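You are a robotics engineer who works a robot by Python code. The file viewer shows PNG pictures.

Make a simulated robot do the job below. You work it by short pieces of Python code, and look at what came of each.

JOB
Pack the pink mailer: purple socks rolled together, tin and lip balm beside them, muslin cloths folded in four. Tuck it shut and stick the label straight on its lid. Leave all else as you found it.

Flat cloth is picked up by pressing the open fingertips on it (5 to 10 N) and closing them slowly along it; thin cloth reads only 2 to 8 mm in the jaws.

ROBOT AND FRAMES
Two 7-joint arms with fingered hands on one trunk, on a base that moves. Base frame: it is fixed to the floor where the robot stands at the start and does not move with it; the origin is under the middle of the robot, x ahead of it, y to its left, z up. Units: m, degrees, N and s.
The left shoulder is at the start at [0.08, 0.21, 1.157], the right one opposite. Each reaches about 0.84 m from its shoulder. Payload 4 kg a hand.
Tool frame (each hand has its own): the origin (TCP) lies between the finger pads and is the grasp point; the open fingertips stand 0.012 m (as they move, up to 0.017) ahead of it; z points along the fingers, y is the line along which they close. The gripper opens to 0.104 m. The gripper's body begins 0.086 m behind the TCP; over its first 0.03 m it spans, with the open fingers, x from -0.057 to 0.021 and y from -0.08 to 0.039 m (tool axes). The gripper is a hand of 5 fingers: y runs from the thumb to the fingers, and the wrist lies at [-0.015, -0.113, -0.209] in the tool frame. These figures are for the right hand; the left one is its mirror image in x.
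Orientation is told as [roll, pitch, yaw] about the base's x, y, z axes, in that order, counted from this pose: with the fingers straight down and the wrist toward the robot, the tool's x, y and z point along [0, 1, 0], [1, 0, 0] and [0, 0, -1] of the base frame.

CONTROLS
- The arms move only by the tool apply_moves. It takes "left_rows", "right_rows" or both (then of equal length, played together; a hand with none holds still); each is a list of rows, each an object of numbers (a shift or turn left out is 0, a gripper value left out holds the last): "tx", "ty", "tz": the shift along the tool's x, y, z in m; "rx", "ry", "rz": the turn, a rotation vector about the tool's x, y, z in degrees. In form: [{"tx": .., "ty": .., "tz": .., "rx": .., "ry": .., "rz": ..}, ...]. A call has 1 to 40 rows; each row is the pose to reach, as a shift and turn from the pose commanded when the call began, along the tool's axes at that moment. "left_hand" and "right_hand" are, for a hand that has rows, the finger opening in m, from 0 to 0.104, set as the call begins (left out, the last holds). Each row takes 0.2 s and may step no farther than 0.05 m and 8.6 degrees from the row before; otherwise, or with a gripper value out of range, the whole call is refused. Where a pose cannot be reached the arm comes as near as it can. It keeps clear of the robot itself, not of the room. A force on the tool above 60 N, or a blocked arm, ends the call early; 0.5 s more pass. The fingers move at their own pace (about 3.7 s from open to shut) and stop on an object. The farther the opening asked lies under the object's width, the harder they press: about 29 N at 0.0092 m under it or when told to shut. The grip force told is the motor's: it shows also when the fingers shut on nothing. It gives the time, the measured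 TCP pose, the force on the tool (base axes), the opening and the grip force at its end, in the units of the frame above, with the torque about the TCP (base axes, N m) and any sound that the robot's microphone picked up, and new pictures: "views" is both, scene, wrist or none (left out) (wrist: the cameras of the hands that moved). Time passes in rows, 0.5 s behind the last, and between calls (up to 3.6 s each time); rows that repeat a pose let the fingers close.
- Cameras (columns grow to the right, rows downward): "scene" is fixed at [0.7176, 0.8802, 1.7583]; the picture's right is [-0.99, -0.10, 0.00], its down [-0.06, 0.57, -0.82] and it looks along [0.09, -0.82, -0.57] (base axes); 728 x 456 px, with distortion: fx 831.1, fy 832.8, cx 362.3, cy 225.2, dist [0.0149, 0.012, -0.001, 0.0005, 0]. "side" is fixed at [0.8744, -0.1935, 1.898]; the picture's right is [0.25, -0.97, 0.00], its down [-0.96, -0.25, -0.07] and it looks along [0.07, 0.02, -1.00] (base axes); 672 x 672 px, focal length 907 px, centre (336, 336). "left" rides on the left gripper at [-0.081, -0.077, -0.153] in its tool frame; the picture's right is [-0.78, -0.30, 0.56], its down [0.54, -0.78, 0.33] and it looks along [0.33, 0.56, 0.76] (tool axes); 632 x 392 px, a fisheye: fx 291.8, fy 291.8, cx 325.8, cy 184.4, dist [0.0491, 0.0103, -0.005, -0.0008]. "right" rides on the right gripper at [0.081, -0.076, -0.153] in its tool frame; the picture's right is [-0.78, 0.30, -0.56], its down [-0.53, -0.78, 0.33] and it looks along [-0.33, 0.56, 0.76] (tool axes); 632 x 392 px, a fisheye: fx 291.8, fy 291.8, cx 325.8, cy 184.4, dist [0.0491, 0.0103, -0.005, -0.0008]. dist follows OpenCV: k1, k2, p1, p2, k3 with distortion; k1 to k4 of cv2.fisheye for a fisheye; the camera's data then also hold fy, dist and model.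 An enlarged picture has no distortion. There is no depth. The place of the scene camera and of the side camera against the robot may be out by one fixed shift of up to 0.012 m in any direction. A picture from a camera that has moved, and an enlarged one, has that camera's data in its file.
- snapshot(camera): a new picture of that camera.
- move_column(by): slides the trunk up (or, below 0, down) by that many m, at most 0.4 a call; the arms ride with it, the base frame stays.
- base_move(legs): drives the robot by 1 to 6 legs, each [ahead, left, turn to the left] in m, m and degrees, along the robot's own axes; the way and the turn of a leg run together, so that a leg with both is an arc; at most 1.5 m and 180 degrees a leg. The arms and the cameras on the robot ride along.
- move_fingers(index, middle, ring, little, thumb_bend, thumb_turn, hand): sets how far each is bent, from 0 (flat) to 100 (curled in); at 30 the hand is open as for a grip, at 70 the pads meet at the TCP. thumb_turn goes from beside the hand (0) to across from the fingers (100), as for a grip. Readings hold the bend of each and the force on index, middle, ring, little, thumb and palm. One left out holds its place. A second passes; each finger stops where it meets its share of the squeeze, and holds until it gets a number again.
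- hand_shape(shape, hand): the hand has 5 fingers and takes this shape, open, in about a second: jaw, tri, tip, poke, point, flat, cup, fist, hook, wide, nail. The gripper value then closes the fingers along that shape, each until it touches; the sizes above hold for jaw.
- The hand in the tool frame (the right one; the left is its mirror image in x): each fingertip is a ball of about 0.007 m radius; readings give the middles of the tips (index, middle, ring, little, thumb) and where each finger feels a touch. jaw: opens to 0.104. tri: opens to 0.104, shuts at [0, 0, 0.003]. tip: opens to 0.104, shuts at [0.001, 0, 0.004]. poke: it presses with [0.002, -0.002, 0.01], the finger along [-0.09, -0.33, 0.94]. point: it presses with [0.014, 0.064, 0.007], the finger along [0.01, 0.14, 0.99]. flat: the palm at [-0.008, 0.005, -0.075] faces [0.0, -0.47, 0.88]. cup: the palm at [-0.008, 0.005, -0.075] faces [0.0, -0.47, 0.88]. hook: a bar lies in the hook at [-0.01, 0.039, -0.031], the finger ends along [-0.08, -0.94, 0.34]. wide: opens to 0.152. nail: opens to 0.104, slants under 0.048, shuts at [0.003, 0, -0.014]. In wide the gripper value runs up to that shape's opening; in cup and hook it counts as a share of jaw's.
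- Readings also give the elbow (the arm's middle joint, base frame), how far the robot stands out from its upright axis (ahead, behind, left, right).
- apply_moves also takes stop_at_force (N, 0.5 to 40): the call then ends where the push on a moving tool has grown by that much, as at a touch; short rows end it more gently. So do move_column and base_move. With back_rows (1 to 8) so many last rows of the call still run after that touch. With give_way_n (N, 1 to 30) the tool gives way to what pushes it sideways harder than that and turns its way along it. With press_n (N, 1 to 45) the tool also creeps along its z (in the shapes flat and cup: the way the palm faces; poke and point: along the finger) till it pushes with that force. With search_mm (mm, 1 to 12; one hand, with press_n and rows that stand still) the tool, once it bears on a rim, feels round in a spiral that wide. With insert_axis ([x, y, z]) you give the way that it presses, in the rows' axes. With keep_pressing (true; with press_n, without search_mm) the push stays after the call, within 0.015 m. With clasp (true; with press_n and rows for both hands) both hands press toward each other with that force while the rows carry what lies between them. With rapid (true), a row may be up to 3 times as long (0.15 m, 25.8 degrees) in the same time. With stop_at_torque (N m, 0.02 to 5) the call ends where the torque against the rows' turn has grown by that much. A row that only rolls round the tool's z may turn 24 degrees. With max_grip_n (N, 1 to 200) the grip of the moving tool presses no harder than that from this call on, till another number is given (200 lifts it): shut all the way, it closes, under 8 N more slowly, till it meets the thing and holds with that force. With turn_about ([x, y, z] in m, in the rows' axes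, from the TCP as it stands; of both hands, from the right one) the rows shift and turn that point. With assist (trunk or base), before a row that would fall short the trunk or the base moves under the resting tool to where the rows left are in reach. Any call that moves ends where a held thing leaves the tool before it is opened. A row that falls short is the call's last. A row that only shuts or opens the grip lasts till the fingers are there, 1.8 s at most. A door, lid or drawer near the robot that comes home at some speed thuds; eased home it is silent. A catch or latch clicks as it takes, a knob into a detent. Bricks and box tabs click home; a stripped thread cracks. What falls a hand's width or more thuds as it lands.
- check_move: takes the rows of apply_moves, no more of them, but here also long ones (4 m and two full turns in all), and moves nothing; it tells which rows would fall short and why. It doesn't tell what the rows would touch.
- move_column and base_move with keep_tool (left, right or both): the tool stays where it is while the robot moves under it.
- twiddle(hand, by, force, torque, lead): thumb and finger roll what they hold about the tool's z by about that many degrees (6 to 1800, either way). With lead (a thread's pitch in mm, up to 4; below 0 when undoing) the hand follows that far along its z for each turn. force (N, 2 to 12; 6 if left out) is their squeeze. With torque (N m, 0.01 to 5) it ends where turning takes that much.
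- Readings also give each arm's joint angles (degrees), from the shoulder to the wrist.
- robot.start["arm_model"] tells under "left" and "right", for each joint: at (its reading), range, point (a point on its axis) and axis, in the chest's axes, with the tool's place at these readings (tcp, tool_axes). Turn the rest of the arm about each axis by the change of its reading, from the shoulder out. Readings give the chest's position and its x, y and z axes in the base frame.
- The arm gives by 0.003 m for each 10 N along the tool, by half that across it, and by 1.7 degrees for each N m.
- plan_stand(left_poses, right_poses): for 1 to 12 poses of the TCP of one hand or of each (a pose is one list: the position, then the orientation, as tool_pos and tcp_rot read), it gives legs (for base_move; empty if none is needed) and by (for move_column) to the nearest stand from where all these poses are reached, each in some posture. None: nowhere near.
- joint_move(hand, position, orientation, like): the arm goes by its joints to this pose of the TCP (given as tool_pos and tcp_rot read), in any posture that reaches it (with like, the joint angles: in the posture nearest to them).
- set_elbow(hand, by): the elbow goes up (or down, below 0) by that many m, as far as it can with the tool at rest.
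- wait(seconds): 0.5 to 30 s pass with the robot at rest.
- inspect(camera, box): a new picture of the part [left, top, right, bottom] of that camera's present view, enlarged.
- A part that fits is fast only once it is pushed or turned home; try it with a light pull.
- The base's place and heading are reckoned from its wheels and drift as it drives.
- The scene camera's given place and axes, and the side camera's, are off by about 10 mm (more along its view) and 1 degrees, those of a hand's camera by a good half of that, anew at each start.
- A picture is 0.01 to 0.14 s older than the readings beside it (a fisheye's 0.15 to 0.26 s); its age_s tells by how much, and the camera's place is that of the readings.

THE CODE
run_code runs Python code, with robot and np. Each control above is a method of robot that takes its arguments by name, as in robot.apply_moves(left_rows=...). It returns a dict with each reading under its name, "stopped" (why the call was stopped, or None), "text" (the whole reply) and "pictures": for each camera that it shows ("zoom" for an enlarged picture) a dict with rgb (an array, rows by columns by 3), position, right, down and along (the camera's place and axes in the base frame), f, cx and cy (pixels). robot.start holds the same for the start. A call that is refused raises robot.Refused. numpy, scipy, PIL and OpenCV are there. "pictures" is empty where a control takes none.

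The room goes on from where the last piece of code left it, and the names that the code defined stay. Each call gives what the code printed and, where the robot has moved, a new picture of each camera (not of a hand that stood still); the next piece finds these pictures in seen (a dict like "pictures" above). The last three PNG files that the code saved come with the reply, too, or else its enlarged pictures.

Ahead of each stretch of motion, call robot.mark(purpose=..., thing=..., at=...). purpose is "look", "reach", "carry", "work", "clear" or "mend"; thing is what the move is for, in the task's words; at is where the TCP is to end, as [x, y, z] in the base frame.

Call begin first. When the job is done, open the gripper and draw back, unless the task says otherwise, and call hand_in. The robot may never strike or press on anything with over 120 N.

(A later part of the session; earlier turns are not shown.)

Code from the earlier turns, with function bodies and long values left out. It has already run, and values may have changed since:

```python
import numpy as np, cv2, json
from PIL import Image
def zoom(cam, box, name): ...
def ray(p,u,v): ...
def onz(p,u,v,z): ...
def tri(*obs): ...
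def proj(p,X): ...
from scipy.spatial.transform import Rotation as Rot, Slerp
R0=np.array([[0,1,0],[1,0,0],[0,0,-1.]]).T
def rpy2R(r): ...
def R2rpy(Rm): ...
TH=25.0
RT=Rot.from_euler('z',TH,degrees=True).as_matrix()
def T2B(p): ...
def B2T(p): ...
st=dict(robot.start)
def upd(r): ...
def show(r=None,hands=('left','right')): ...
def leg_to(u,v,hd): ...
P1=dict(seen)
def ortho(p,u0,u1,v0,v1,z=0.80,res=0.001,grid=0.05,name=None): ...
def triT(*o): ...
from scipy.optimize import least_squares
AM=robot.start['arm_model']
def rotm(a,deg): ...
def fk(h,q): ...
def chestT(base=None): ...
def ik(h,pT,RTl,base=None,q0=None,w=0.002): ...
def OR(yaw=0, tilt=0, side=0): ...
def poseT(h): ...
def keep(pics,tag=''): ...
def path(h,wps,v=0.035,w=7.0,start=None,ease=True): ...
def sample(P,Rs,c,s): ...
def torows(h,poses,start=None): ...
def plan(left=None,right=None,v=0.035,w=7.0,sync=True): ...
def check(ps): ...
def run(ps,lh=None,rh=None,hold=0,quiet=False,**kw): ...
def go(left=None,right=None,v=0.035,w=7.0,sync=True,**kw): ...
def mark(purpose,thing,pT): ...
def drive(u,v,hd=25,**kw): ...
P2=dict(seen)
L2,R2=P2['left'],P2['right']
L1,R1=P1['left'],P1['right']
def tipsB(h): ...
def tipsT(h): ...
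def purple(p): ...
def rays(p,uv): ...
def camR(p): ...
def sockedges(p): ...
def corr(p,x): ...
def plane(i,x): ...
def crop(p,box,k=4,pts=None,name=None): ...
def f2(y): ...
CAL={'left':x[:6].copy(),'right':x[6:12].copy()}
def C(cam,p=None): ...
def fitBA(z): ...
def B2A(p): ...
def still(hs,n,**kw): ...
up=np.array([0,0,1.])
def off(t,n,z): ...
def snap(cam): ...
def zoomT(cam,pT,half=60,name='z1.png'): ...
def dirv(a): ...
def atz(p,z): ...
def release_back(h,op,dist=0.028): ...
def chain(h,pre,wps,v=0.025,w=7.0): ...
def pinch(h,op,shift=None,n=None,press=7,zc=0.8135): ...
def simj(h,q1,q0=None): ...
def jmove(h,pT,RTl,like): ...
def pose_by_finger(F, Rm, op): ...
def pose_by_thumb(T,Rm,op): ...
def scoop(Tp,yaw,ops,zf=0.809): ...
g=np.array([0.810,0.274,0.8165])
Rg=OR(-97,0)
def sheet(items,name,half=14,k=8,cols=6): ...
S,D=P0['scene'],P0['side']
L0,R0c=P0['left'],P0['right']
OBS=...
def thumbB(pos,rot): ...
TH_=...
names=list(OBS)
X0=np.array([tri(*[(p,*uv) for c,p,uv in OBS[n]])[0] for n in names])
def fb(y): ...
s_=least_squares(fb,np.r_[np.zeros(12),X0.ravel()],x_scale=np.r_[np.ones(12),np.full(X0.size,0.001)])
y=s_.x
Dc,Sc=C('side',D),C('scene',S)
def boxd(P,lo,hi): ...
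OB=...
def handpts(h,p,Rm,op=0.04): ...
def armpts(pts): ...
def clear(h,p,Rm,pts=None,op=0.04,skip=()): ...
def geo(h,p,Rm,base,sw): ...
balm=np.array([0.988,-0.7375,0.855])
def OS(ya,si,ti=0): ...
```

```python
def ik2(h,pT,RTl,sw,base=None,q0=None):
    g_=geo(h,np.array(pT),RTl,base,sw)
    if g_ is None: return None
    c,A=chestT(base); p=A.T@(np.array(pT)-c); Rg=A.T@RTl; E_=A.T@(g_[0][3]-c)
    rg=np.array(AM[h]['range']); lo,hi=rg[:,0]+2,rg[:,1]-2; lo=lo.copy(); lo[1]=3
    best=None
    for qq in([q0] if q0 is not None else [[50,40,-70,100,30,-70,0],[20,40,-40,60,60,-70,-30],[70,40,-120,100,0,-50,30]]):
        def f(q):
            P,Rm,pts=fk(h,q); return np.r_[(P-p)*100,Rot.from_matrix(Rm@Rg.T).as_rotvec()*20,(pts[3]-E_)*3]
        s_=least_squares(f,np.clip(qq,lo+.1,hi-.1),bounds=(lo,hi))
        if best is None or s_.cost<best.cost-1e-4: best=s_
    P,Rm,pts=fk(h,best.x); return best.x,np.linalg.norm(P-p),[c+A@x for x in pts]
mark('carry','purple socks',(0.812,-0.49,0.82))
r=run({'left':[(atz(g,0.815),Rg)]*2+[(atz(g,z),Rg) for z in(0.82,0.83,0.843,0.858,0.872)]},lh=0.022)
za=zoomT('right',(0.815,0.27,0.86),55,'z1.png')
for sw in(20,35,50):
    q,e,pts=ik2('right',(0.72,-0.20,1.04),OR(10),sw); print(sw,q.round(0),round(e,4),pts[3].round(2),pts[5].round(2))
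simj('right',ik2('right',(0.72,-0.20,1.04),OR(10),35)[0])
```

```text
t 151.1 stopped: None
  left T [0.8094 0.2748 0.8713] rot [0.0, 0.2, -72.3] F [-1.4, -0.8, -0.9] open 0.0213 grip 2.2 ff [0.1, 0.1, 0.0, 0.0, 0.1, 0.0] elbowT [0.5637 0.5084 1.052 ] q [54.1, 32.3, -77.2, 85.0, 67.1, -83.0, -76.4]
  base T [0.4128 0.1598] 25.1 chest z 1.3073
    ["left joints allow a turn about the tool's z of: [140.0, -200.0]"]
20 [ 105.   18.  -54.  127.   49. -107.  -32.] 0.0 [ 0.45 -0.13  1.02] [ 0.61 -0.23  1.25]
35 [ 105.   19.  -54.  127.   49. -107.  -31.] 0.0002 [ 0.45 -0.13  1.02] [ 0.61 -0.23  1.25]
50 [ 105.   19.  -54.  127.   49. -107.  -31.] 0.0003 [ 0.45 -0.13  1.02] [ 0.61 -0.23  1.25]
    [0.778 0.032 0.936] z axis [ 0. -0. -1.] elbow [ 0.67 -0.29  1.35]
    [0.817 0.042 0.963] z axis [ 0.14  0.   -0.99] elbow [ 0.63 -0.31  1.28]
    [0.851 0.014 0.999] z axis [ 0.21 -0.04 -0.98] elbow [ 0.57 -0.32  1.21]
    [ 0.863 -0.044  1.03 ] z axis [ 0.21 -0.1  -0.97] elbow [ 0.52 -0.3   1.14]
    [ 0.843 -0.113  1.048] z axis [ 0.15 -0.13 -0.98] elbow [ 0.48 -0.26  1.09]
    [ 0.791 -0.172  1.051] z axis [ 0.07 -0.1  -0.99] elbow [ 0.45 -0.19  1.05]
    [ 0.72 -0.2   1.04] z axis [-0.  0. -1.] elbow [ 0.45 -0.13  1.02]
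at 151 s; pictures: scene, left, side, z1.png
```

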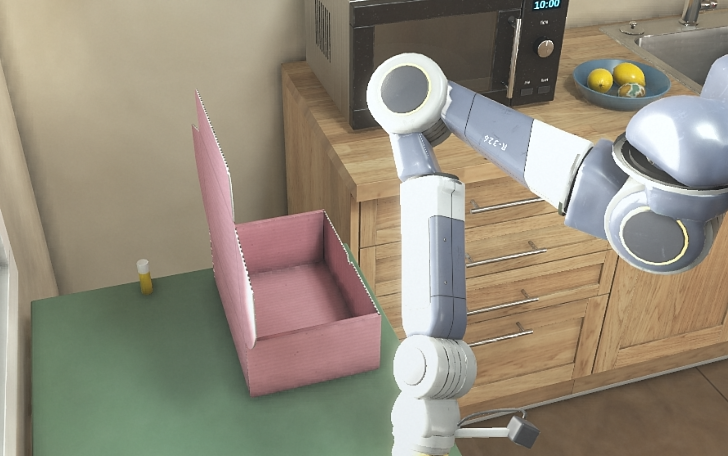

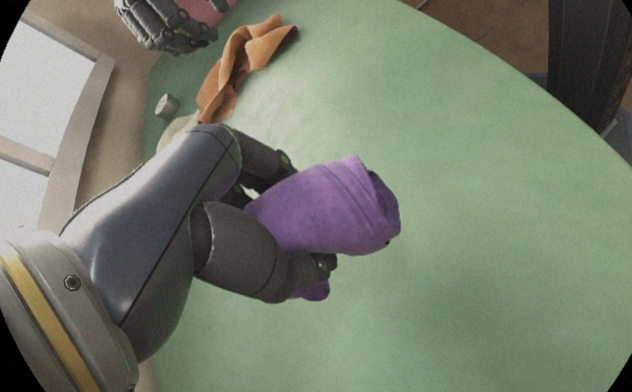

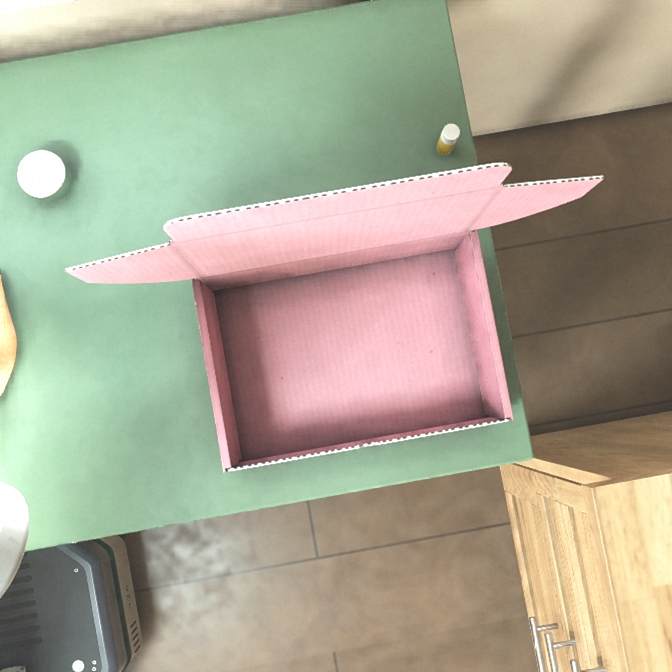

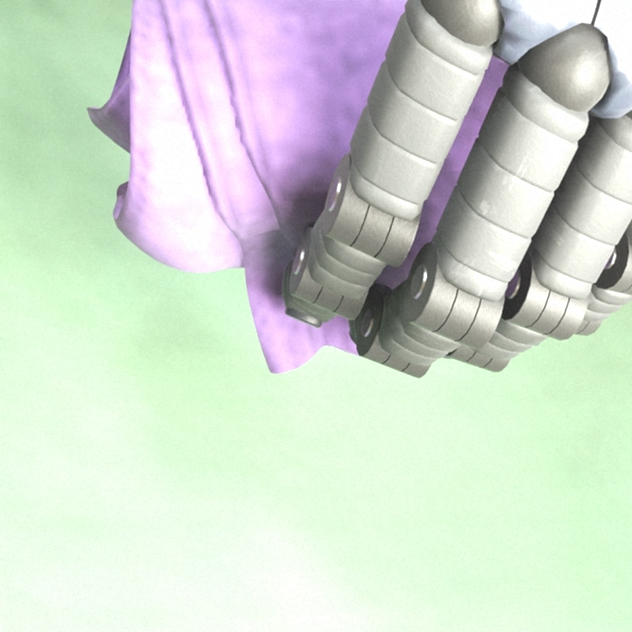

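```python
pr=(0.745,-0.15,1.02); Rr=OR(10,5)
q,e,pts=ik2('right',pr,Rr,15); print(q.round(0),e,pts[3].round(2)); simj('right',q)
r=jmove('right',pr,Rr,q)
ps=plan(left=[((0.79,0.29,0.93),OR(-65)),((0.745,0.30,0.975),OR(-8,5))],v=0.025,w=7)
print(check(ps).split('\n')[0]); r=run(ps)
for h in('left','right'):
    c,A=chestT(); pts=[c+A@x for x in fk(h,st[h+'_joint angles'])[2]]; p,Rm=poseT(h)
    print(h,[clear(h,p+sh,Rm,[x+sh for x in pts]) for sh in [np.array([0.037,-0.6,0])*f_ for f_ in(0.25,0.5,0.75,1)]])
```

```text
[ 105.    3.  -60.  130.   37. -103.  -37.] 0.003689518441237062 [ 0.47 -0.05  1.01]
    [0.778 0.032 0.936] z axis [ 0. -0. -1.] elbow [ 0.67 -0.29  1.35]
    [0.805 0.057 0.958] z axis [ 0.14  0.03 -0.99] elbow [ 0.63 -0.31  1.26]
    [0.838 0.045 0.993] z axis [ 0.24  0.01 -0.97] elbow [ 0.57 -0.31  1.18]
    [ 0.859 -0.004  1.025] z axis [ 0.28 -0.04 -0.96] elbow [ 0.52 -0.27  1.11]
    [ 0.85  -0.07   1.042] z axis [ 0.24 -0.09 -0.97] elbow [ 0.48 -0.21  1.06]
    [ 0.808 -0.127  1.039] z axis [ 0.15 -0.08 -0.99] elbow [ 0.46 -0.13  1.02]
    [ 0.747 -0.152  1.023] z axis [ 0.07  0.02 -1.  ] elbow [ 0.47 -0.05  1.01]
t 155.2 stopped: None
  right T [ 0.7451 -0.1497  1.0199] rot [0.0, -4.9, 35.0] F [-0.8, 0.2, -0.4] open 0.0344 grip 0.1 ff [0.0, 0.0, 0.0, 0.0, 0.0, 0.0] elbowT [ 0.4767 -0.0259  1.008 ] q [102.0, -1.7, -54.4, 131.8, 34.1, -102.9, -41.6]
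  base T [0.4129 0.1599] 25.1 chest z 1.3072
every row is in reach
t 158.4 stopped: None
  left T [0.7443 0.2998 0.9751] rot [0.1, -5.0, 17.5] F [-1.3, -0.5, -0.8] open 0.0197 grip 1.0 ff [0.0, 0.0, 0.1, 0.0, 0.0, 0.2] elbowT [0.4289 0.5437 1.069 ] q [104.5, 34.5, -139.7, 135.8, -4.1, -73.9, 39.6]
  base T [0.4128 0.1598] 25.1 chest z 1.3078
    ["left joints allow a turn about the tool's z of: [280.0, -60.0]"]
left [(0.161, 'table', 4), (0.161, 'table', 4), (0.161, 'table', 4), (0.039, 'wingL', 5)]
right [(0.059, 'wingL', 6), (0.05, 'lid', 6), (0.04, 'lid', 6), (0.027, 'wingR', 6)]
at 159 s; pictures: scene, right, left, side
```

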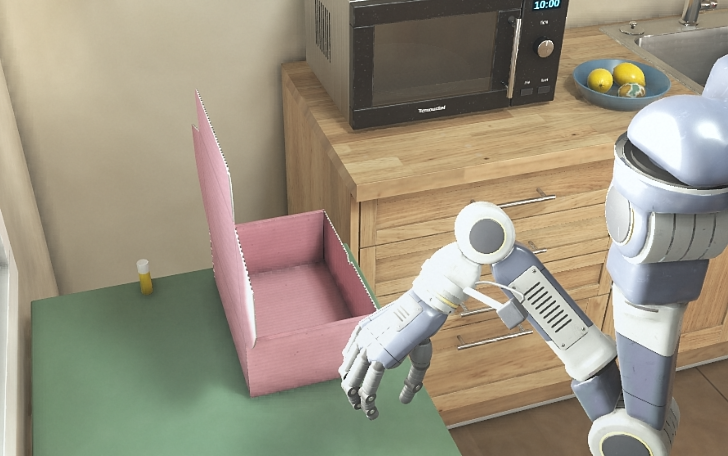

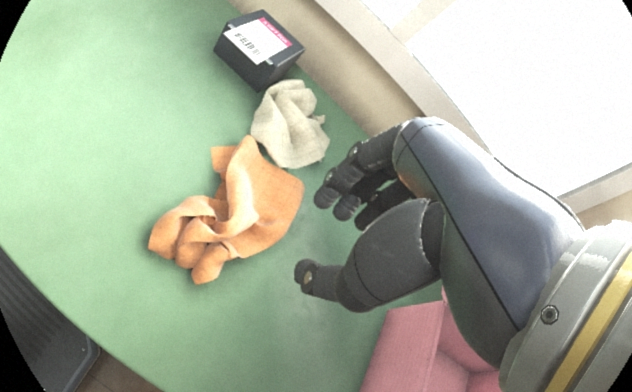

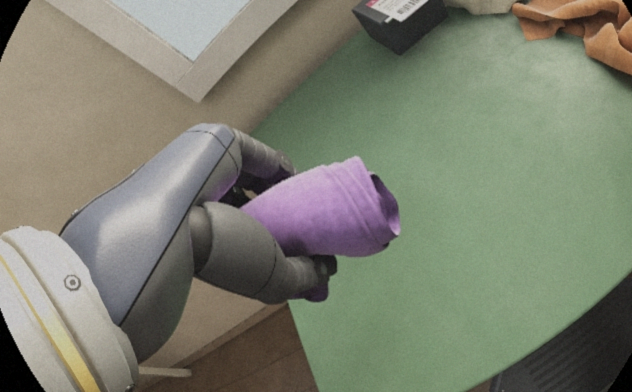

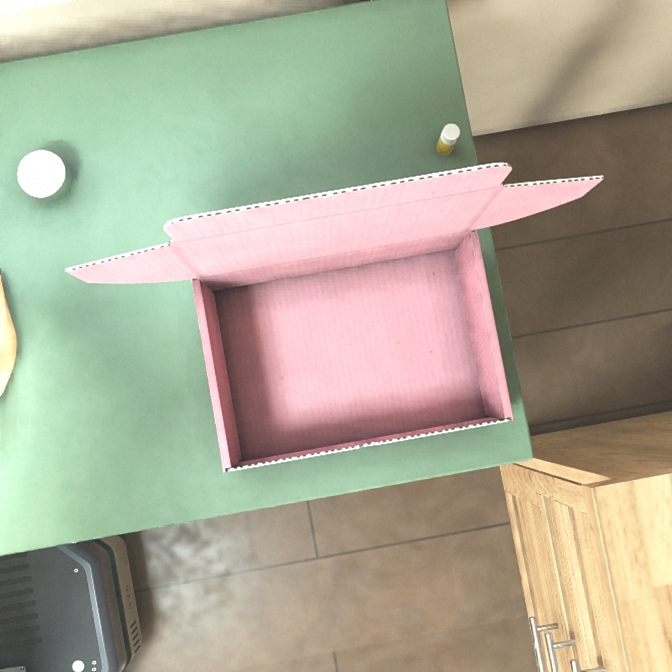

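```python
r=drive(0.44,-0.44)
```

```text
t 162.6 stopped: None
  left T [ 0.7717 -0.2989  0.9749] rot [-0.1, -5.0, 17.0] F [-0.2, -0.8, -0.7] open 0.0197 grip 0.5 ff [0.0, 0.1, 0.0, 0.1, 0.0, 0.0] elbowT [ 0.4578 -0.0524  1.069 ] q [104.6, 34.5, -139.3, 135.7, -3.5, -73.6, 39.3]
  right T [ 0.7689 -0.7487  1.0195] rot [0.0, -4.9, 34.6] F [-0.6, 0.3, -0.2] open 0.0344 grip 0.0 ff [0.0, 0.0, 0.1, 0.1, 0.1, 0.0] elbowT [ 0.5006 -0.6229  1.008 ] q [102.0, -1.7, -54.6, 131.6, 33.9, -102.7, -41.6]
  base T [ 0.4332 -0.4348] 24.7 chest z 1.3078
at 163 s; pictures: scene, right, left, side
```

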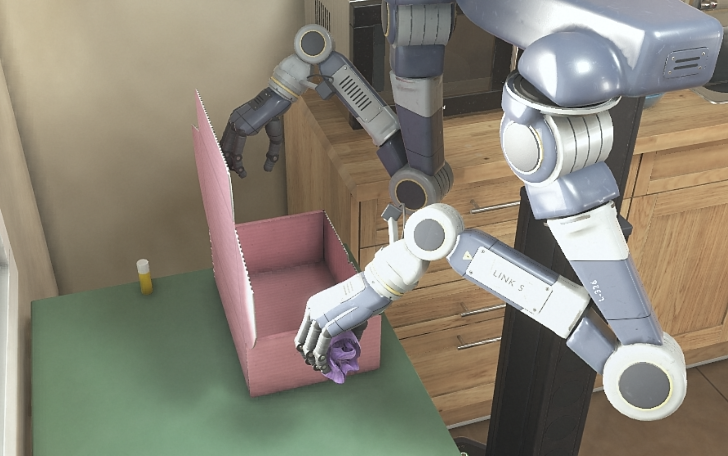

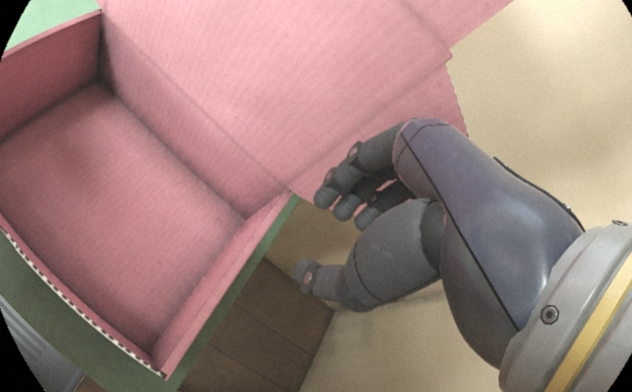

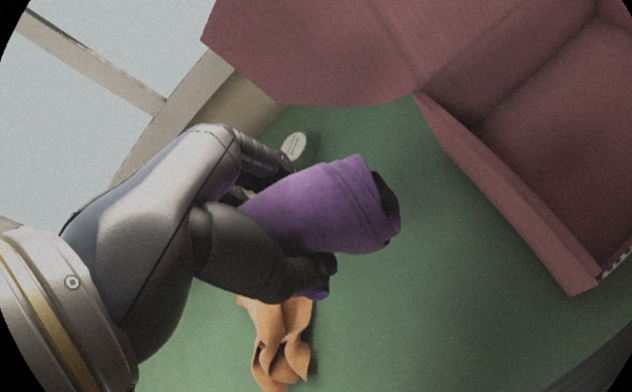

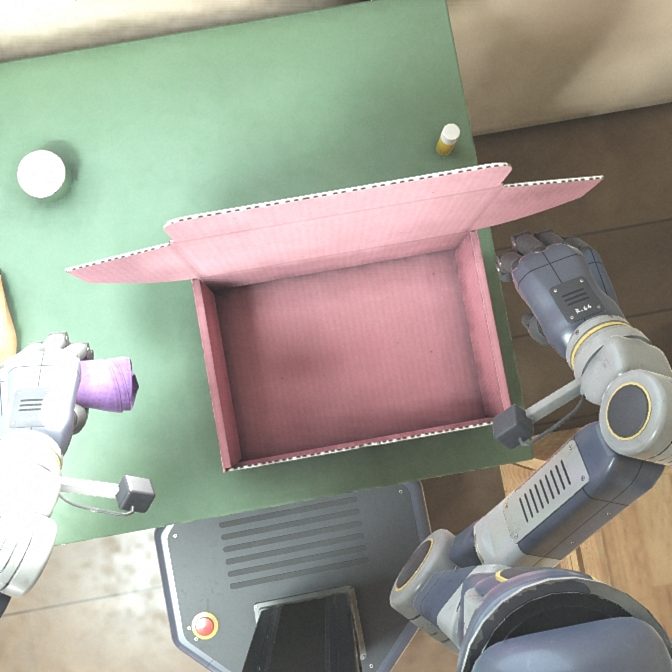

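```python
RT0=RT.copy(); tB=np.zeros(3); DR=np.zeros(3)
def T2B(p): return RT@np.array(p,float)+tB
def B2T(p): return RT.T@(np.array(p,float)-tB)
def setdrift(dr):
    global RT,tB,DR
    DR=np.array(dr,float); c0=np.array([0.75,-0.4,0]); RT=rotm([0,0,1],TH+DR[2]); tB=RT0@(c0+np.array([DR[0],DR[1],0]))-RT@c0
def tipsT(h): return (tipsB(h)-tB)@RT
def C(cam,p=None):
    p=p if p is not None else seen[cam]; q=corr(p,CAL[cam])
    if cam in('side','scene'):
        M=RT@RT0.T; q['position']=M@q['position']+tB
        for k in('right','down','along'): q[k]=M@q[k]
    return q
def projT(p,X): return proj(p,np.atleast_2d(np.array(X,float))@RT.T+tB)
def onzT(p,u,v,z): return B2T(onz(p,u,v,z))
def ortho(p,u0,u1,v0,v1,z=0.80,res=0.001,grid=0.05,name=None):
    us=np.arange(u1,u0,-res); vs=np.arange(v1,v0,-res)
    U,V=np.meshgrid(us,vs,indexing='ij')
    X=np.stack([U.ravel(),V.ravel(),np.full(U.size,z)],1)@RT.T+tB
    q=proj(p,X).astype(np.float32); dep=(X-np.array(p['position']))@np.array(p['along']); q[dep<-0.02]=-1
    im=cv2.remap(np.ascontiguousarray(p['rgb']),q[:,0].reshape(U.shape),q[:,1].reshape(U.shape),cv2.INTER_CUBIC)
    if grid:
        ov=im.copy()
        for g in np.arange(np.ceil(u0/grid)*grid,u1,grid):
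            y=int(round((u1-g)/res)); cv2.line(ov,(0,y),(im.shape[1],y),(255,255,0),1)
            for t in(im,ov): cv2.putText(t,f'{g:.2f}',(0,y-2),0,0.4,(0,0,200),1)
        for g in np.arange(np.ceil(v0/grid)*grid,v1,grid):
            x=int(round((v1-g)/res)); cv2.line(ov,(x,0),(x,im.shape[0]),(255,255,0),1)
            for t in(im,ov): cv2.putText(t,f'{g:.2f}',(x+2,12),0,0.4,(0,0,200),1)
        im=cv2.addWeighted(ov,0.3,im,0.7,0)
    if name: Image.fromarray(im).save(name)
    return im
def leg_to(u,v,hd):
    b=st['robot x, y, heading']; d=T2B([u,v,0])[:2]-np.array(b[:2]); dth=hd+DR[2]-b[2]
    a=np.radians(b[2]+dth/2); c,s_=np.cos(a),np.sin(a); k=np.sinc(np.radians(dth/2)/np.pi)
    return [float((c*d[0]+s_*d[1])/k),float((-s_*d[0]+c*d[1])/k),float(dth)]
W={'FLt':(0.6564,-0.4144,0.9198),'FRt':(0.6516,-0.7303,0.9199),'BLt':tuple(onzT(C('side',D),192,279,0.92)),'BRt':tuple(onzT(C('side',D),478.5,230.5,0.92)),'tin':(1.0388,-0.2554,0.8374),'tFR':(0.596,-0.7687,0.8)}
P5=dict(seen); Lc,Rc=C('left'),C('right')
items=[(k+' L',Lc,projT(Lc,W[k])[0]) for k in('FLt','BLt','tin')]+[(k+' R',Rc,projT(Rc,W[k])[0]) for k in('FRt','BRt','BLt')]
for i in items: print(i[0],i[2])
print(W)
sheet(items,'o1.png',half=16,k=7,cols=3)
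```

```text
FLt L [586.524  282.2872]
BLt L [407.9409  93.0097]
tin L [291.2783 145.5   ]
FRt R [162.7171 367.4555]
BRt R [290.2716 188.4542]
BLt R [100.7838   5.5158]
{'FLt': (0.6564, -0.4144, 0.9198), 'FRt': (0.6516, -0.7303, 0.9199), 'BLt': (np.float64(0.8675416359251085), np.float64(-0.4186857211715944), np.float64(0.92)), 'BRt': (np.float64(0.8608153426913777), np.float64(-0.7355597290242063), np.float64(0.92)), 'tin': (1.0388, -0.2554, 0.8374), 'tFR': (0.596, -0.7687, 0.8)}
at 163 s; pictures: o1.png
```

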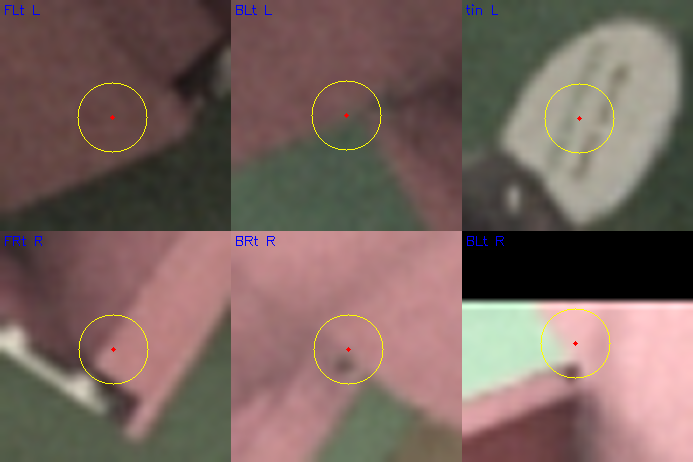

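```python
Dpix={'FLt':(223.5,471.8),'FRt':(512.8,420.3),'BLt':(192,279),'BRt':(478.5,230.5)}
Dc0=corr(D,CAL['side'])
def Wz(k,z): return RT0.T@onz(Dc0,*Dpix[k],z) if k in Dpix else np.array(W[k])
obs=[('left','FLt',(598,284)),('left','BLt',(411,94)),('left','tin',(293,146.5)),('right','FRt',(165.5,380.5)),('right','BRt',(293,193)),('right','BLt',(99,8))]
def fd(y):
    setdrift(y[:3]*[0.001,0.001,1]); r=[]
    for cam,k,uv in obs: r+=list(projT(C(cam,P5[cam]),Wz(k,0.9+y[3]*0.001))[0]-uv)
    return np.array(r+[y[2]*2])
s_=least_squares(fd,[0,0,0,15.]); print(s_.x,s_.fun.round(1)); fd(s_.x); ZR=0.9+s_.x[3]*0.001
for k in Dpix: W[k]=Wz(k,ZR); print(k,W[k])
show()
Sc,Dc=C('scene',P5['scene']),C('side',P5['side'])
items=[(f'{h}{i}',c,projT(c,tipsT(h)[i]+up*0.003)[0]) for c in(Sc,Dc) for h,i in(('right',0),('right',4),('left',4))]
sheet(items,'o1.png',half=16,k=6,cols=3)
za=zoomT('scene',poseT('left')[0],45,'z1.png'); za=zoomT('side',poseT('left')[0],85,'z2.png')
```

```text
[-5.9099 -4.3638  0.1669 20.9869] [ 0.8 -0.2  3.4 -1.6  0.9 -0.2 -1.4 -4.  -1.7  0.6 -0.5  0.2  0.3]
FLt [ 0.6567 -0.4147  0.921 ]
FRt [ 0.6514 -0.73    0.921 ]
BLt [ 0.8674 -0.4188  0.921 ]
BRt [ 0.8607 -0.7354  0.921 ]
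t 162.6 stopped: None
  left T [ 0.7779 -0.2946  0.9749] rot [-0.1, -5.0, 17.0] F [-0.2, -0.8, -0.7] open 0.0197 grip 0.5 ff [0.0, 0.1, 0.0, 0.1, 0.0, 0.0] elbowT [ 0.4647 -0.0472  1.069 ] q [104.6, 34.5, -139.3, 135.7, -3.5, -73.6, 39.3]
  right T [ 0.7738 -0.7444  1.0195] rot [0.0, -4.9, 34.6] F [-0.6, 0.3, -0.2] open 0.0344 grip 0.0 ff [0.0, 0.0, 0.1, 0.1, 0.1, 0.0] elbowT [ 0.5059 -0.6179  1.008 ] q [102.0, -1.7, -54.6, 131.6, 33.9, -102.7, -41.6]
  base T [ 0.439  -0.4296] 24.7 chest z 1.3078
at 163 s; pictures: o1.png, z1.png, z2.png
```

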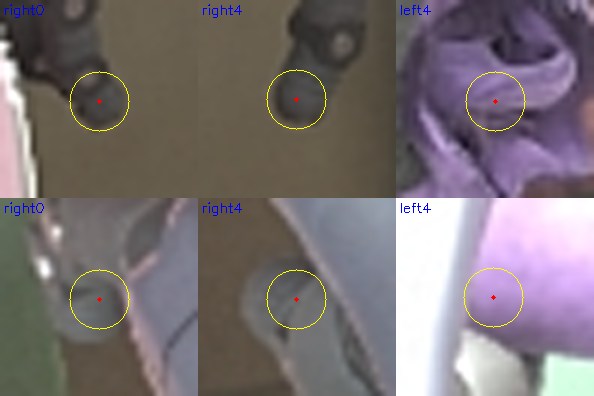

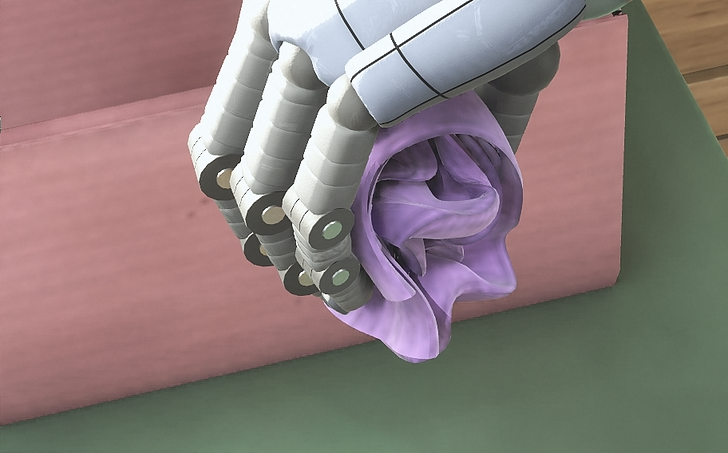

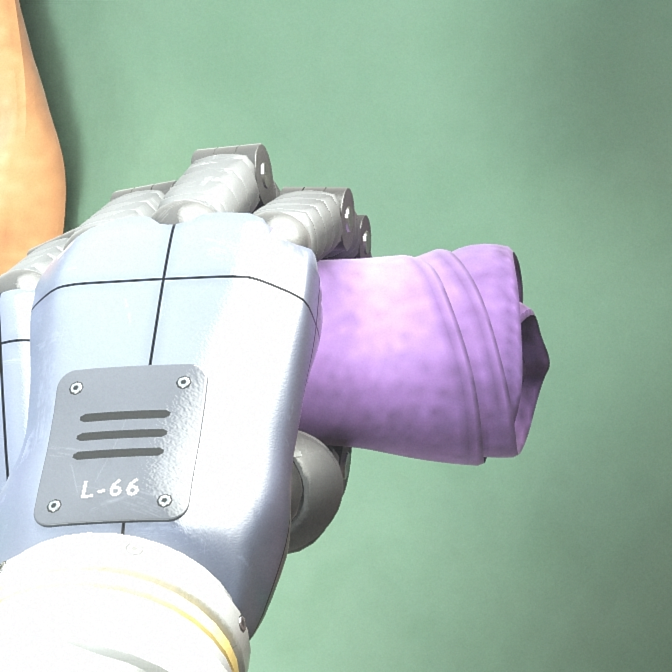

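```python
def simclear(h,poses,op=0.04,skip=('table',)):
    q=np.array(st[h+'_joint angles']); out=[]
    for p,Rm in poses[::2]+[poses[-1]]:
        q,e,er,pts=ik(h,p,Rm,q0=q); out.append(clear(h,p,Rm,pts,op,skip))
    return min(out)
tg=np.array([0.806,-0.505,0.820]); Rp=OR(-1,7)
ps=plan(left=[((0.79,-0.47,0.972),OR(-3,6)),((0.798,-0.503,0.945),Rp),((0.803,-0.505,0.88),Rp),(tg+up*0.012,Rp)],v=0.028)
print(check(ps).split('\n')[0],simclear('left',ps['left'],0.02))
r=run(ps,quiet=True); r=go(left=[(tg,Rp)],v=0.006,stop_at_force=5)
za=zoomT('scene',tg+up*0.05,70,'z1.png')
```

```text
every row is in reach (0.019, 'lid', 5)
t 167.4 stopped: None
  left T [ 0.8062 -0.5053  0.8205] rot [0.0, -6.9, 24.3] F [-1.3, -0.2, 1.0] open 0.0195 grip 0.5 ff [0.1, 0.0, 0.1, 0.0, 0.1, 0.1] elbowT [ 0.4914 -0.2442  1.009 ] q [65.6, -8.3, -119.0, 83.2, -45.8, -63.6, 63.9]
  base T [ 0.439  -0.4296] 24.7 chest z 1.3076
    ["left joints allow a turn about the tool's z of: [50.0, -110.0]"]
at 167 s; pictures: scene, left, side, z1.png
```

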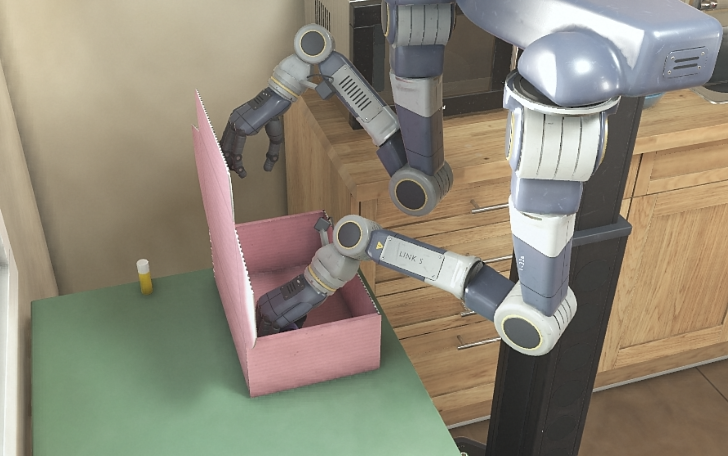

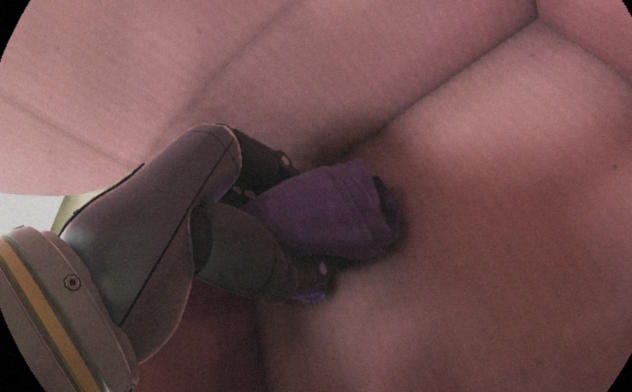

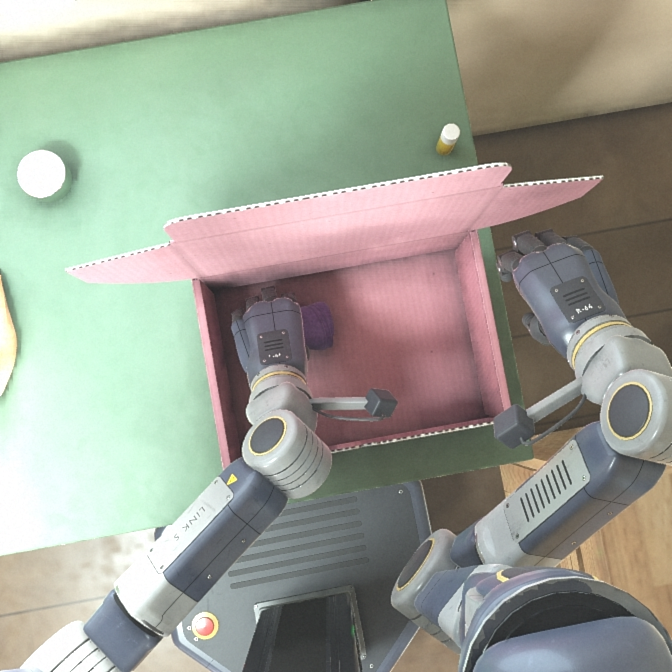

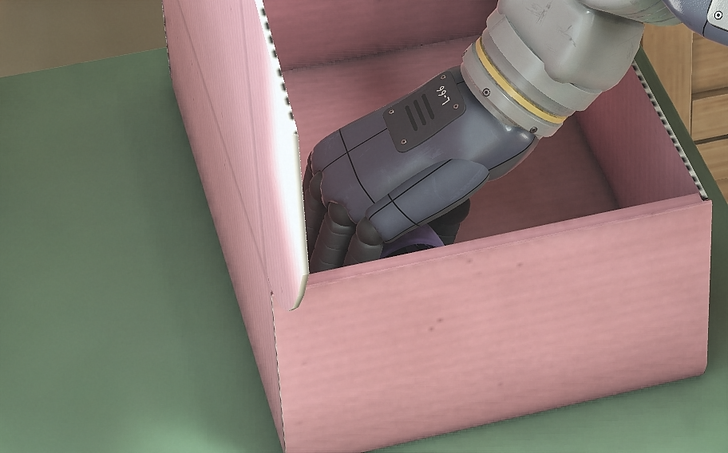

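```python
p,Rm=poseT('left'); mark('clear','purple socks',(0.78,-0.49,0.96))
pre=[(p+[0,0,-0.002],Rm)]*4+[(p+[-0.001,0,-0.001],Rm),(p+[-0.002,0,0.0],Rm),(p+[-0.003,0,0.002],Rm),(p+[-0.003,0,0.006],Rm),(p+[-0.003,0,0.014],Rm),(p+[-0.003,0,0.028],Rm),(p+[-0.004,0,0.048],Rm)]
poses=chain('left',pre,[((0.795,-0.50,0.93),OR(-2,7)),((0.775,-0.44,0.965),OR(-8,5)),((0.785,-0.30,0.965),OR(-22,3))],v=0.035)
print(check({'left':poses}).split('\n')[0],simclear('left',poses,0.066))
r=run({'left':poses},lh=0.066)
za=zoomT('side',(0.80,-0.505,0.83),80,'z1.png')
```

```text
every row is in reach (0.006, 'lid', 5)
t 172.5 stopped: None
  left T [ 0.7849 -0.2993  0.9636] rot [0.0, -3.4, 3.1] F [-0.7, -0.7, -0.4] open 0.065 grip 0.0 ff [0.0, 0.0, 0.0, 0.0, 0.0, 0.1] elbowT [0.5256 0.0214 1.13  ] q [85.7, 51.4, -126.7, 131.9, 13.3, -62.0, 41.7]
  base T [ 0.439  -0.4296] 24.7 chest z 1.3076
    ["left joints allow a turn about the tool's z of: [40.0, -160.0]"]
at 173 s; pictures: scene, left, side, z1.png
```

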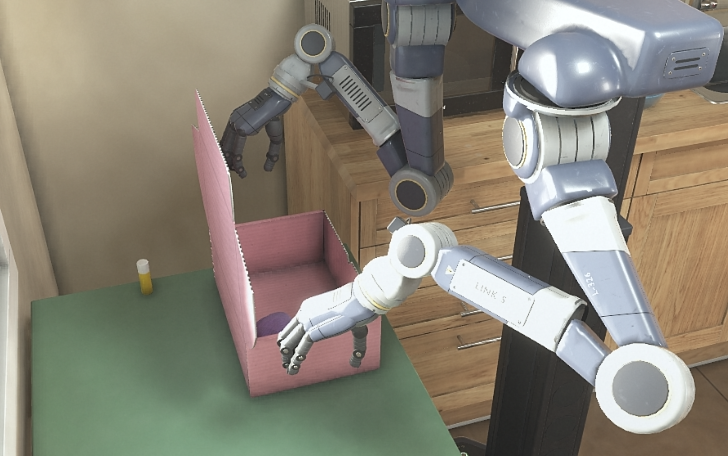

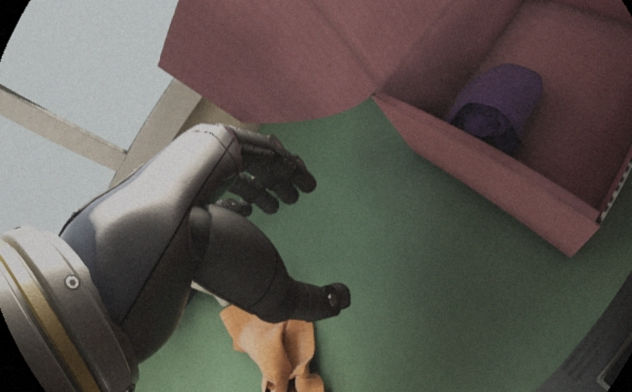

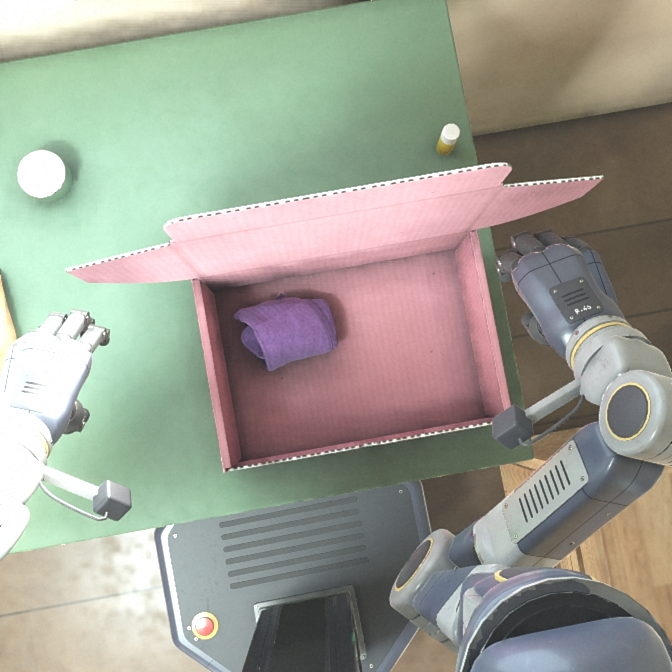

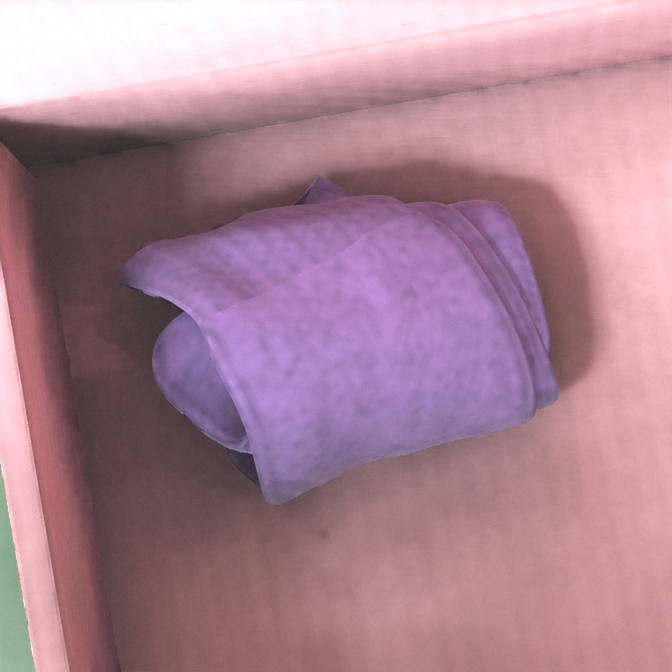

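```python
tin=onzT(C('side',D),41.5,173.5,0.8374); print(tin)
Rt=OR(-28,0); gt=atz(tin,0.8215)-Rt@np.array([0.003,0,0])
mark('reach','tin',gt)
ps=plan(left=[((0.83,-0.225,0.955),OR(-28,2)),((0.96,-0.22,0.92),Rt),(atz(gt,0.875),Rt)],v=0.035)
print(check(ps).split('\n')[0],simclear('left',ps['left'],0.08))
r=run(ps,lh=0.082)
Lc=snap('left'); print(projT(Lc,tin)); crop(Lc,(250,150,420,340),4,projT(Lc,[tin]+[tin+0.028*dirv(a) for a in range(0,360,45)]),'o1.png')
print(check(plan(left=[(gt,Rt)],v=0.015)).split('\n')[0])
```

```text
[ 1.0391 -0.2556  0.8374]
every row is in reach (0.022, 'wingL', 5)
t 175.2 stopped: None
  left T [ 1.0377 -0.259   0.8742] rot [0.2, 0.3, -3.0] F [-1.4, -1.7, 0.2] open 0.0804 grip 0.1 ff [0.0, 0.0, 0.0, 0.0, 0.0, 0.1] elbowT [ 0.716  -0.0249  1.188 ] q [41.6, 65.7, -104.0, 67.3, 66.2, -32.2, 8.1]
  base T [ 0.439  -0.4296] 24.7 chest z 1.307
    ["left joints allow a turn about the tool's z of: [0.0, -130.0]"]
[[339.9669 245.7436]]
every row is in reach
at 175 s; pictures: scene, left, side, o1.png
```

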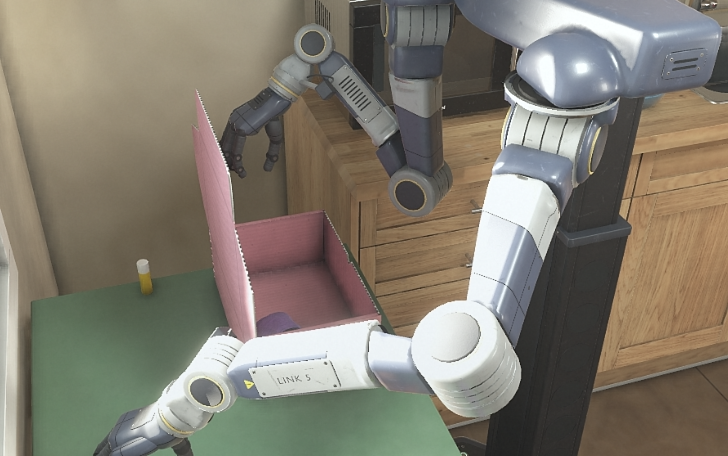

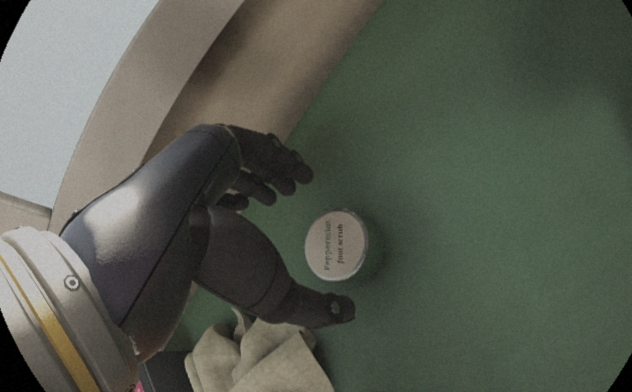

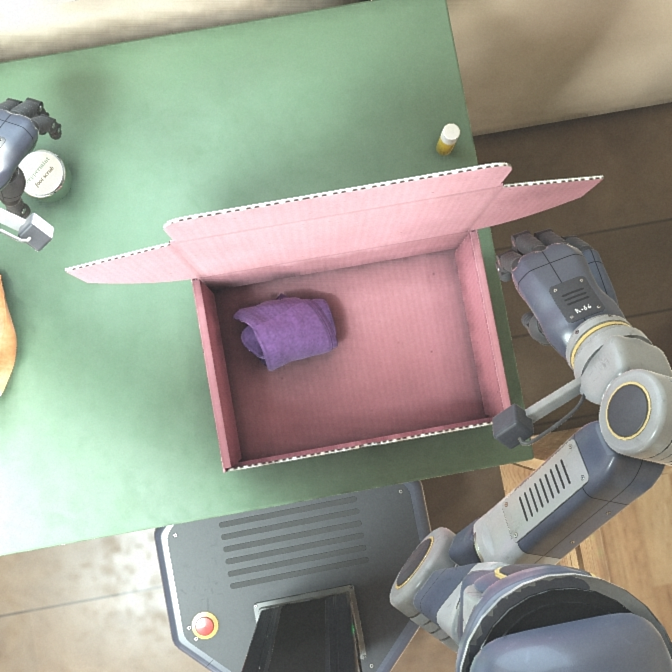

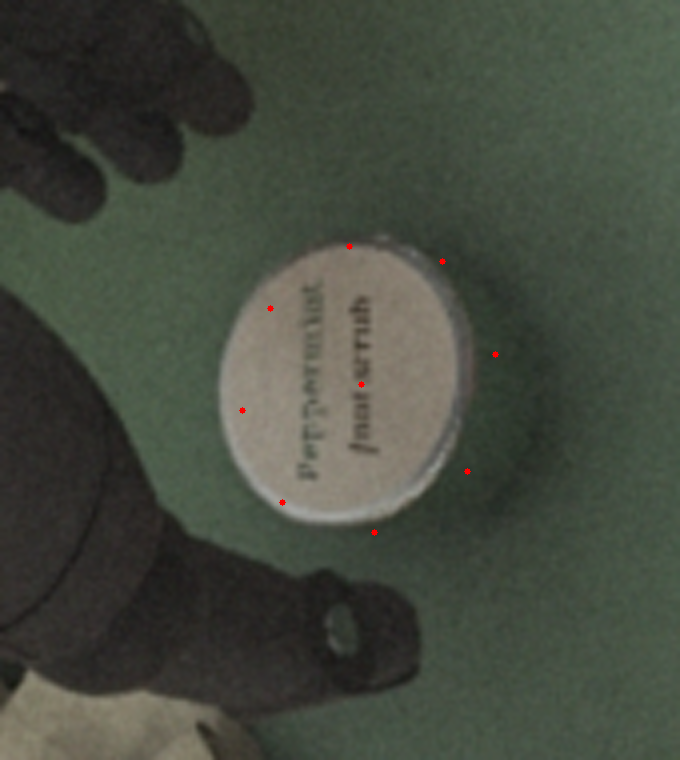

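```python
X,e=triT((Lc,335.3,245),(C('side',D),41.5,173.5)); print(X,e)
gt=atz(X,0.823)-Rt@np.array([0.003,0,0])
r=go(left=[(gt,Rt)],v=0.018,quiet=True)
r=run({'left':[(gt,Rt)]},lh=0.035,hold=2,max_grip_n=12)
print(tipsT('left'))
```

```text
[ 1.036  -0.2574  0.8482] [0.0011, 0.0011]
t 177.6 stopped: None
  left T [ 1.0352 -0.2601  0.8239] rot [0.1, 0.0, -2.5] F [-0.4, -0.6, 0.0] open 0.0496 grip 12.4 ff [2.3, 1.8, 1.3, 0.0, 4.8, 0.0] elbowT [ 0.7146 -0.042   1.163 ] q [39.2, 60.2, -105.6, 59.8, 65.5, -26.1, 5.7]
  base T [ 0.439  -0.4296] 24.7 chest z 1.3078
    ["left joints allow a turn about the tool's z of: [0.0, 0.0]"]
[[ 1.0573 -0.2788  0.8198]
 [ 1.0706 -0.2664  0.8196]
 [ 1.0752 -0.2491  0.8237]
 [ 1.0801 -0.2365  0.8356]
 [ 1.0069 -0.2445  0.8214]]
at 178 s; pictures: scene, left, side
```

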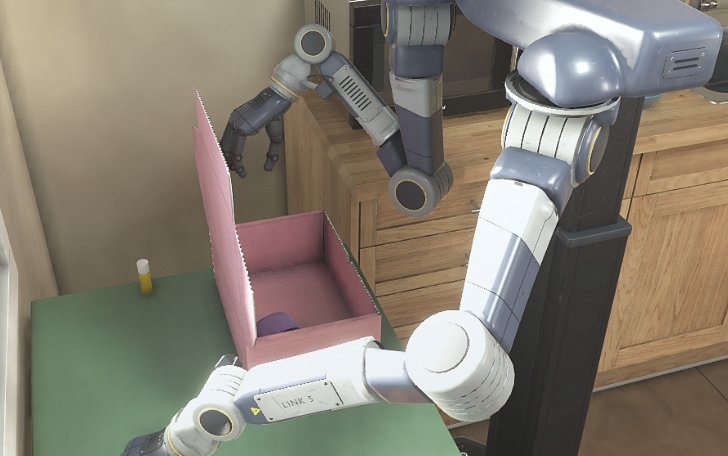

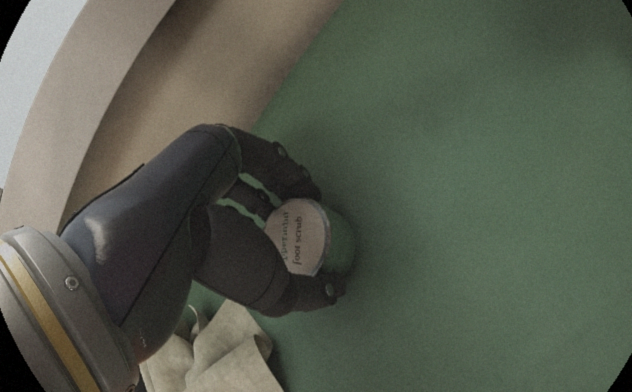

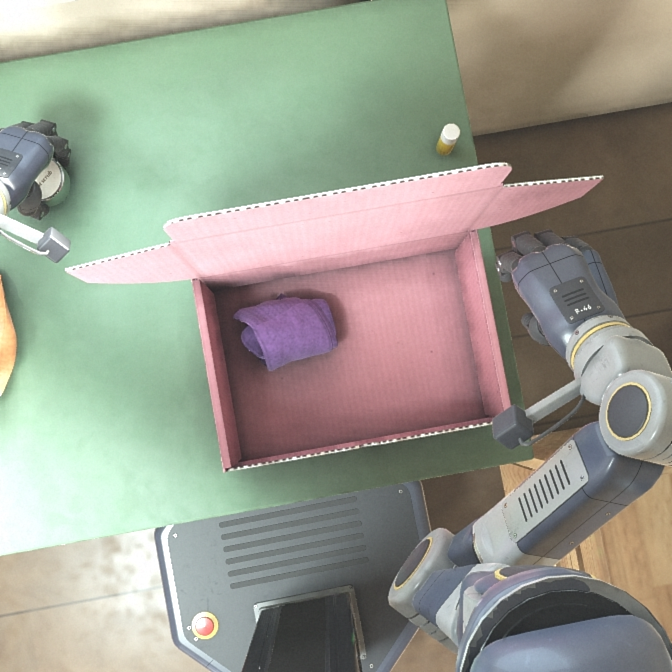

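```python
Dc=C('side'); print([onzT(Dc,*q,0.84).round(3) for q in[(236,318),(270,370),(338,345),(325,298),(300,360)]])
tt=np.array([0.738,-0.532,0.828]); Rq=OR(-92,0)
mark('carry','tin',tt)
ps=plan(left=[(atz(gt,0.87),Rt),((0.96,-0.215,0.93),OR(-32)),((0.81,-0.235,0.975),OR(-45)),((0.755,-0.40,0.985),OR(-72)),(atz(tt,0.965),Rq),(atz(tt,0.845),Rq)],v=0.033)
print(len(ps['left']),check(ps).split('\n')[0],simclear('left',ps['left'],0.053))
```

```text
[array([ 0.826, -0.451,  0.84 ]), array([ 0.758, -0.479,  0.84 ]), array([ 0.772, -0.562,  0.84 ]), array([ 0.829, -0.558,  0.84 ]), array([ 0.763, -0.515,  0.84 ])]
24 every row is in reach (0.012, 'wingL', 6)
at 178 s; pictures: scene, side
```

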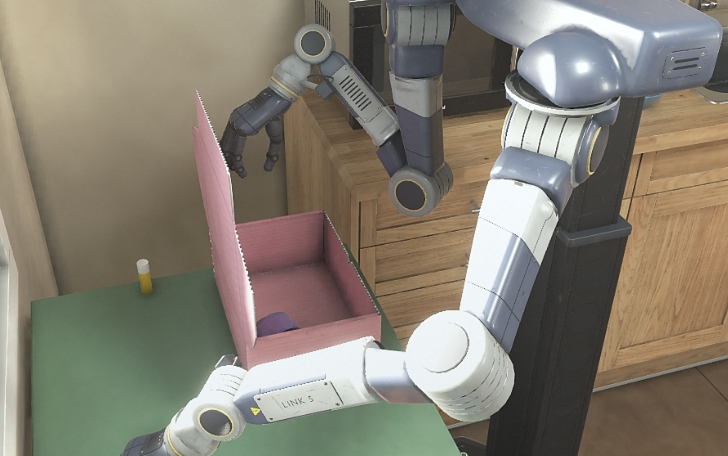

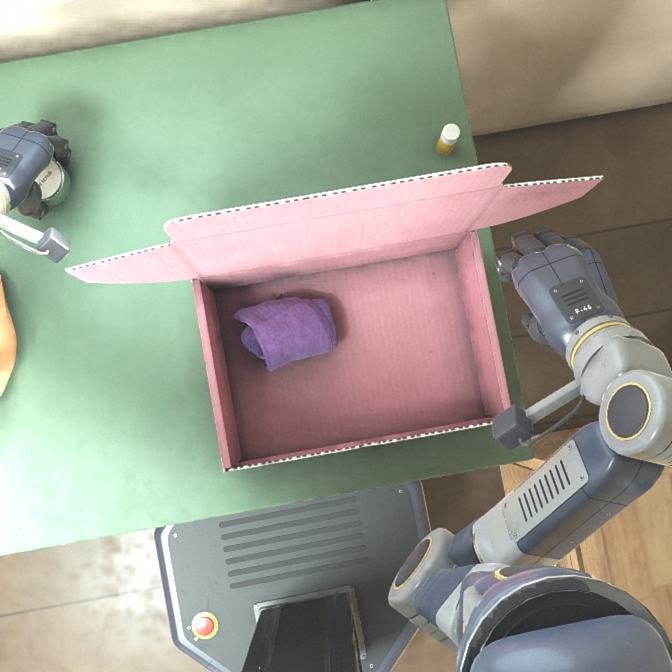

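```python
tt=np.array([0.729,-0.530,0.826])
ps=plan(left=[(atz(gt,0.87),Rt),((0.95,-0.21,0.93),OR(-32)),((0.785,-0.225,0.975),OR(-45)),((0.74,-0.40,0.985),OR(-72)),(atz(tt,0.965),Rq),(atz(tt,0.842),Rq)],v=0.033)
print(len(ps['left']),check(ps).split('\n')[0],simclear('left',ps['left'],0.053))
r=run(ps)
r=go(left=[(atz(tt,0.8245),Rq)],v=0.006,stop_at_force=5)
za=zoomT('left',atz(tt,0.83),120,'z1.png')
```

```text
25 every row is in reach (0.027, 'wingL', 14)
t 183.0 stopped: None
  left T [ 0.7284 -0.5305  0.8415] rot [0.0, 0.1, -67.0] F [-0.6, -0.5, -0.7] open 0.0469 grip 11.9 ff [5.5, 4.1, 1.8, 0.0, 10.7, 0.1] elbowT [ 0.7472 -0.128   1.132 ] q [18.6, 52.8, -113.5, 90.8, 55.0, -35.3, -7.8]
  base T [ 0.439  -0.4296] 24.7 chest z 1.3072
    ["left joints allow a turn about the tool's z of: [160.0, -100.0]"]
t 184.1 stopped: None
  left T [ 0.7283 -0.53    0.8262] rot [0.0, 0.1, -67.0] F [-0.8, -0.6, 0.9] open 0.0469 grip 11.2 ff [5.5, 4.1, 1.8, 0.0, 10.8, 0.1] elbowT [ 0.7455 -0.1316  1.13  ] q [18.0, 51.9, -114.9, 88.1, 55.1, -32.7, -8.8]
  base T [ 0.439  -0.4296] 24.7 chest z 1.3081
    ["left joints allow a turn about the tool's z of: [160.0, -110.0]"]
at 184 s; pictures: scene, left, side, z1.png
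```

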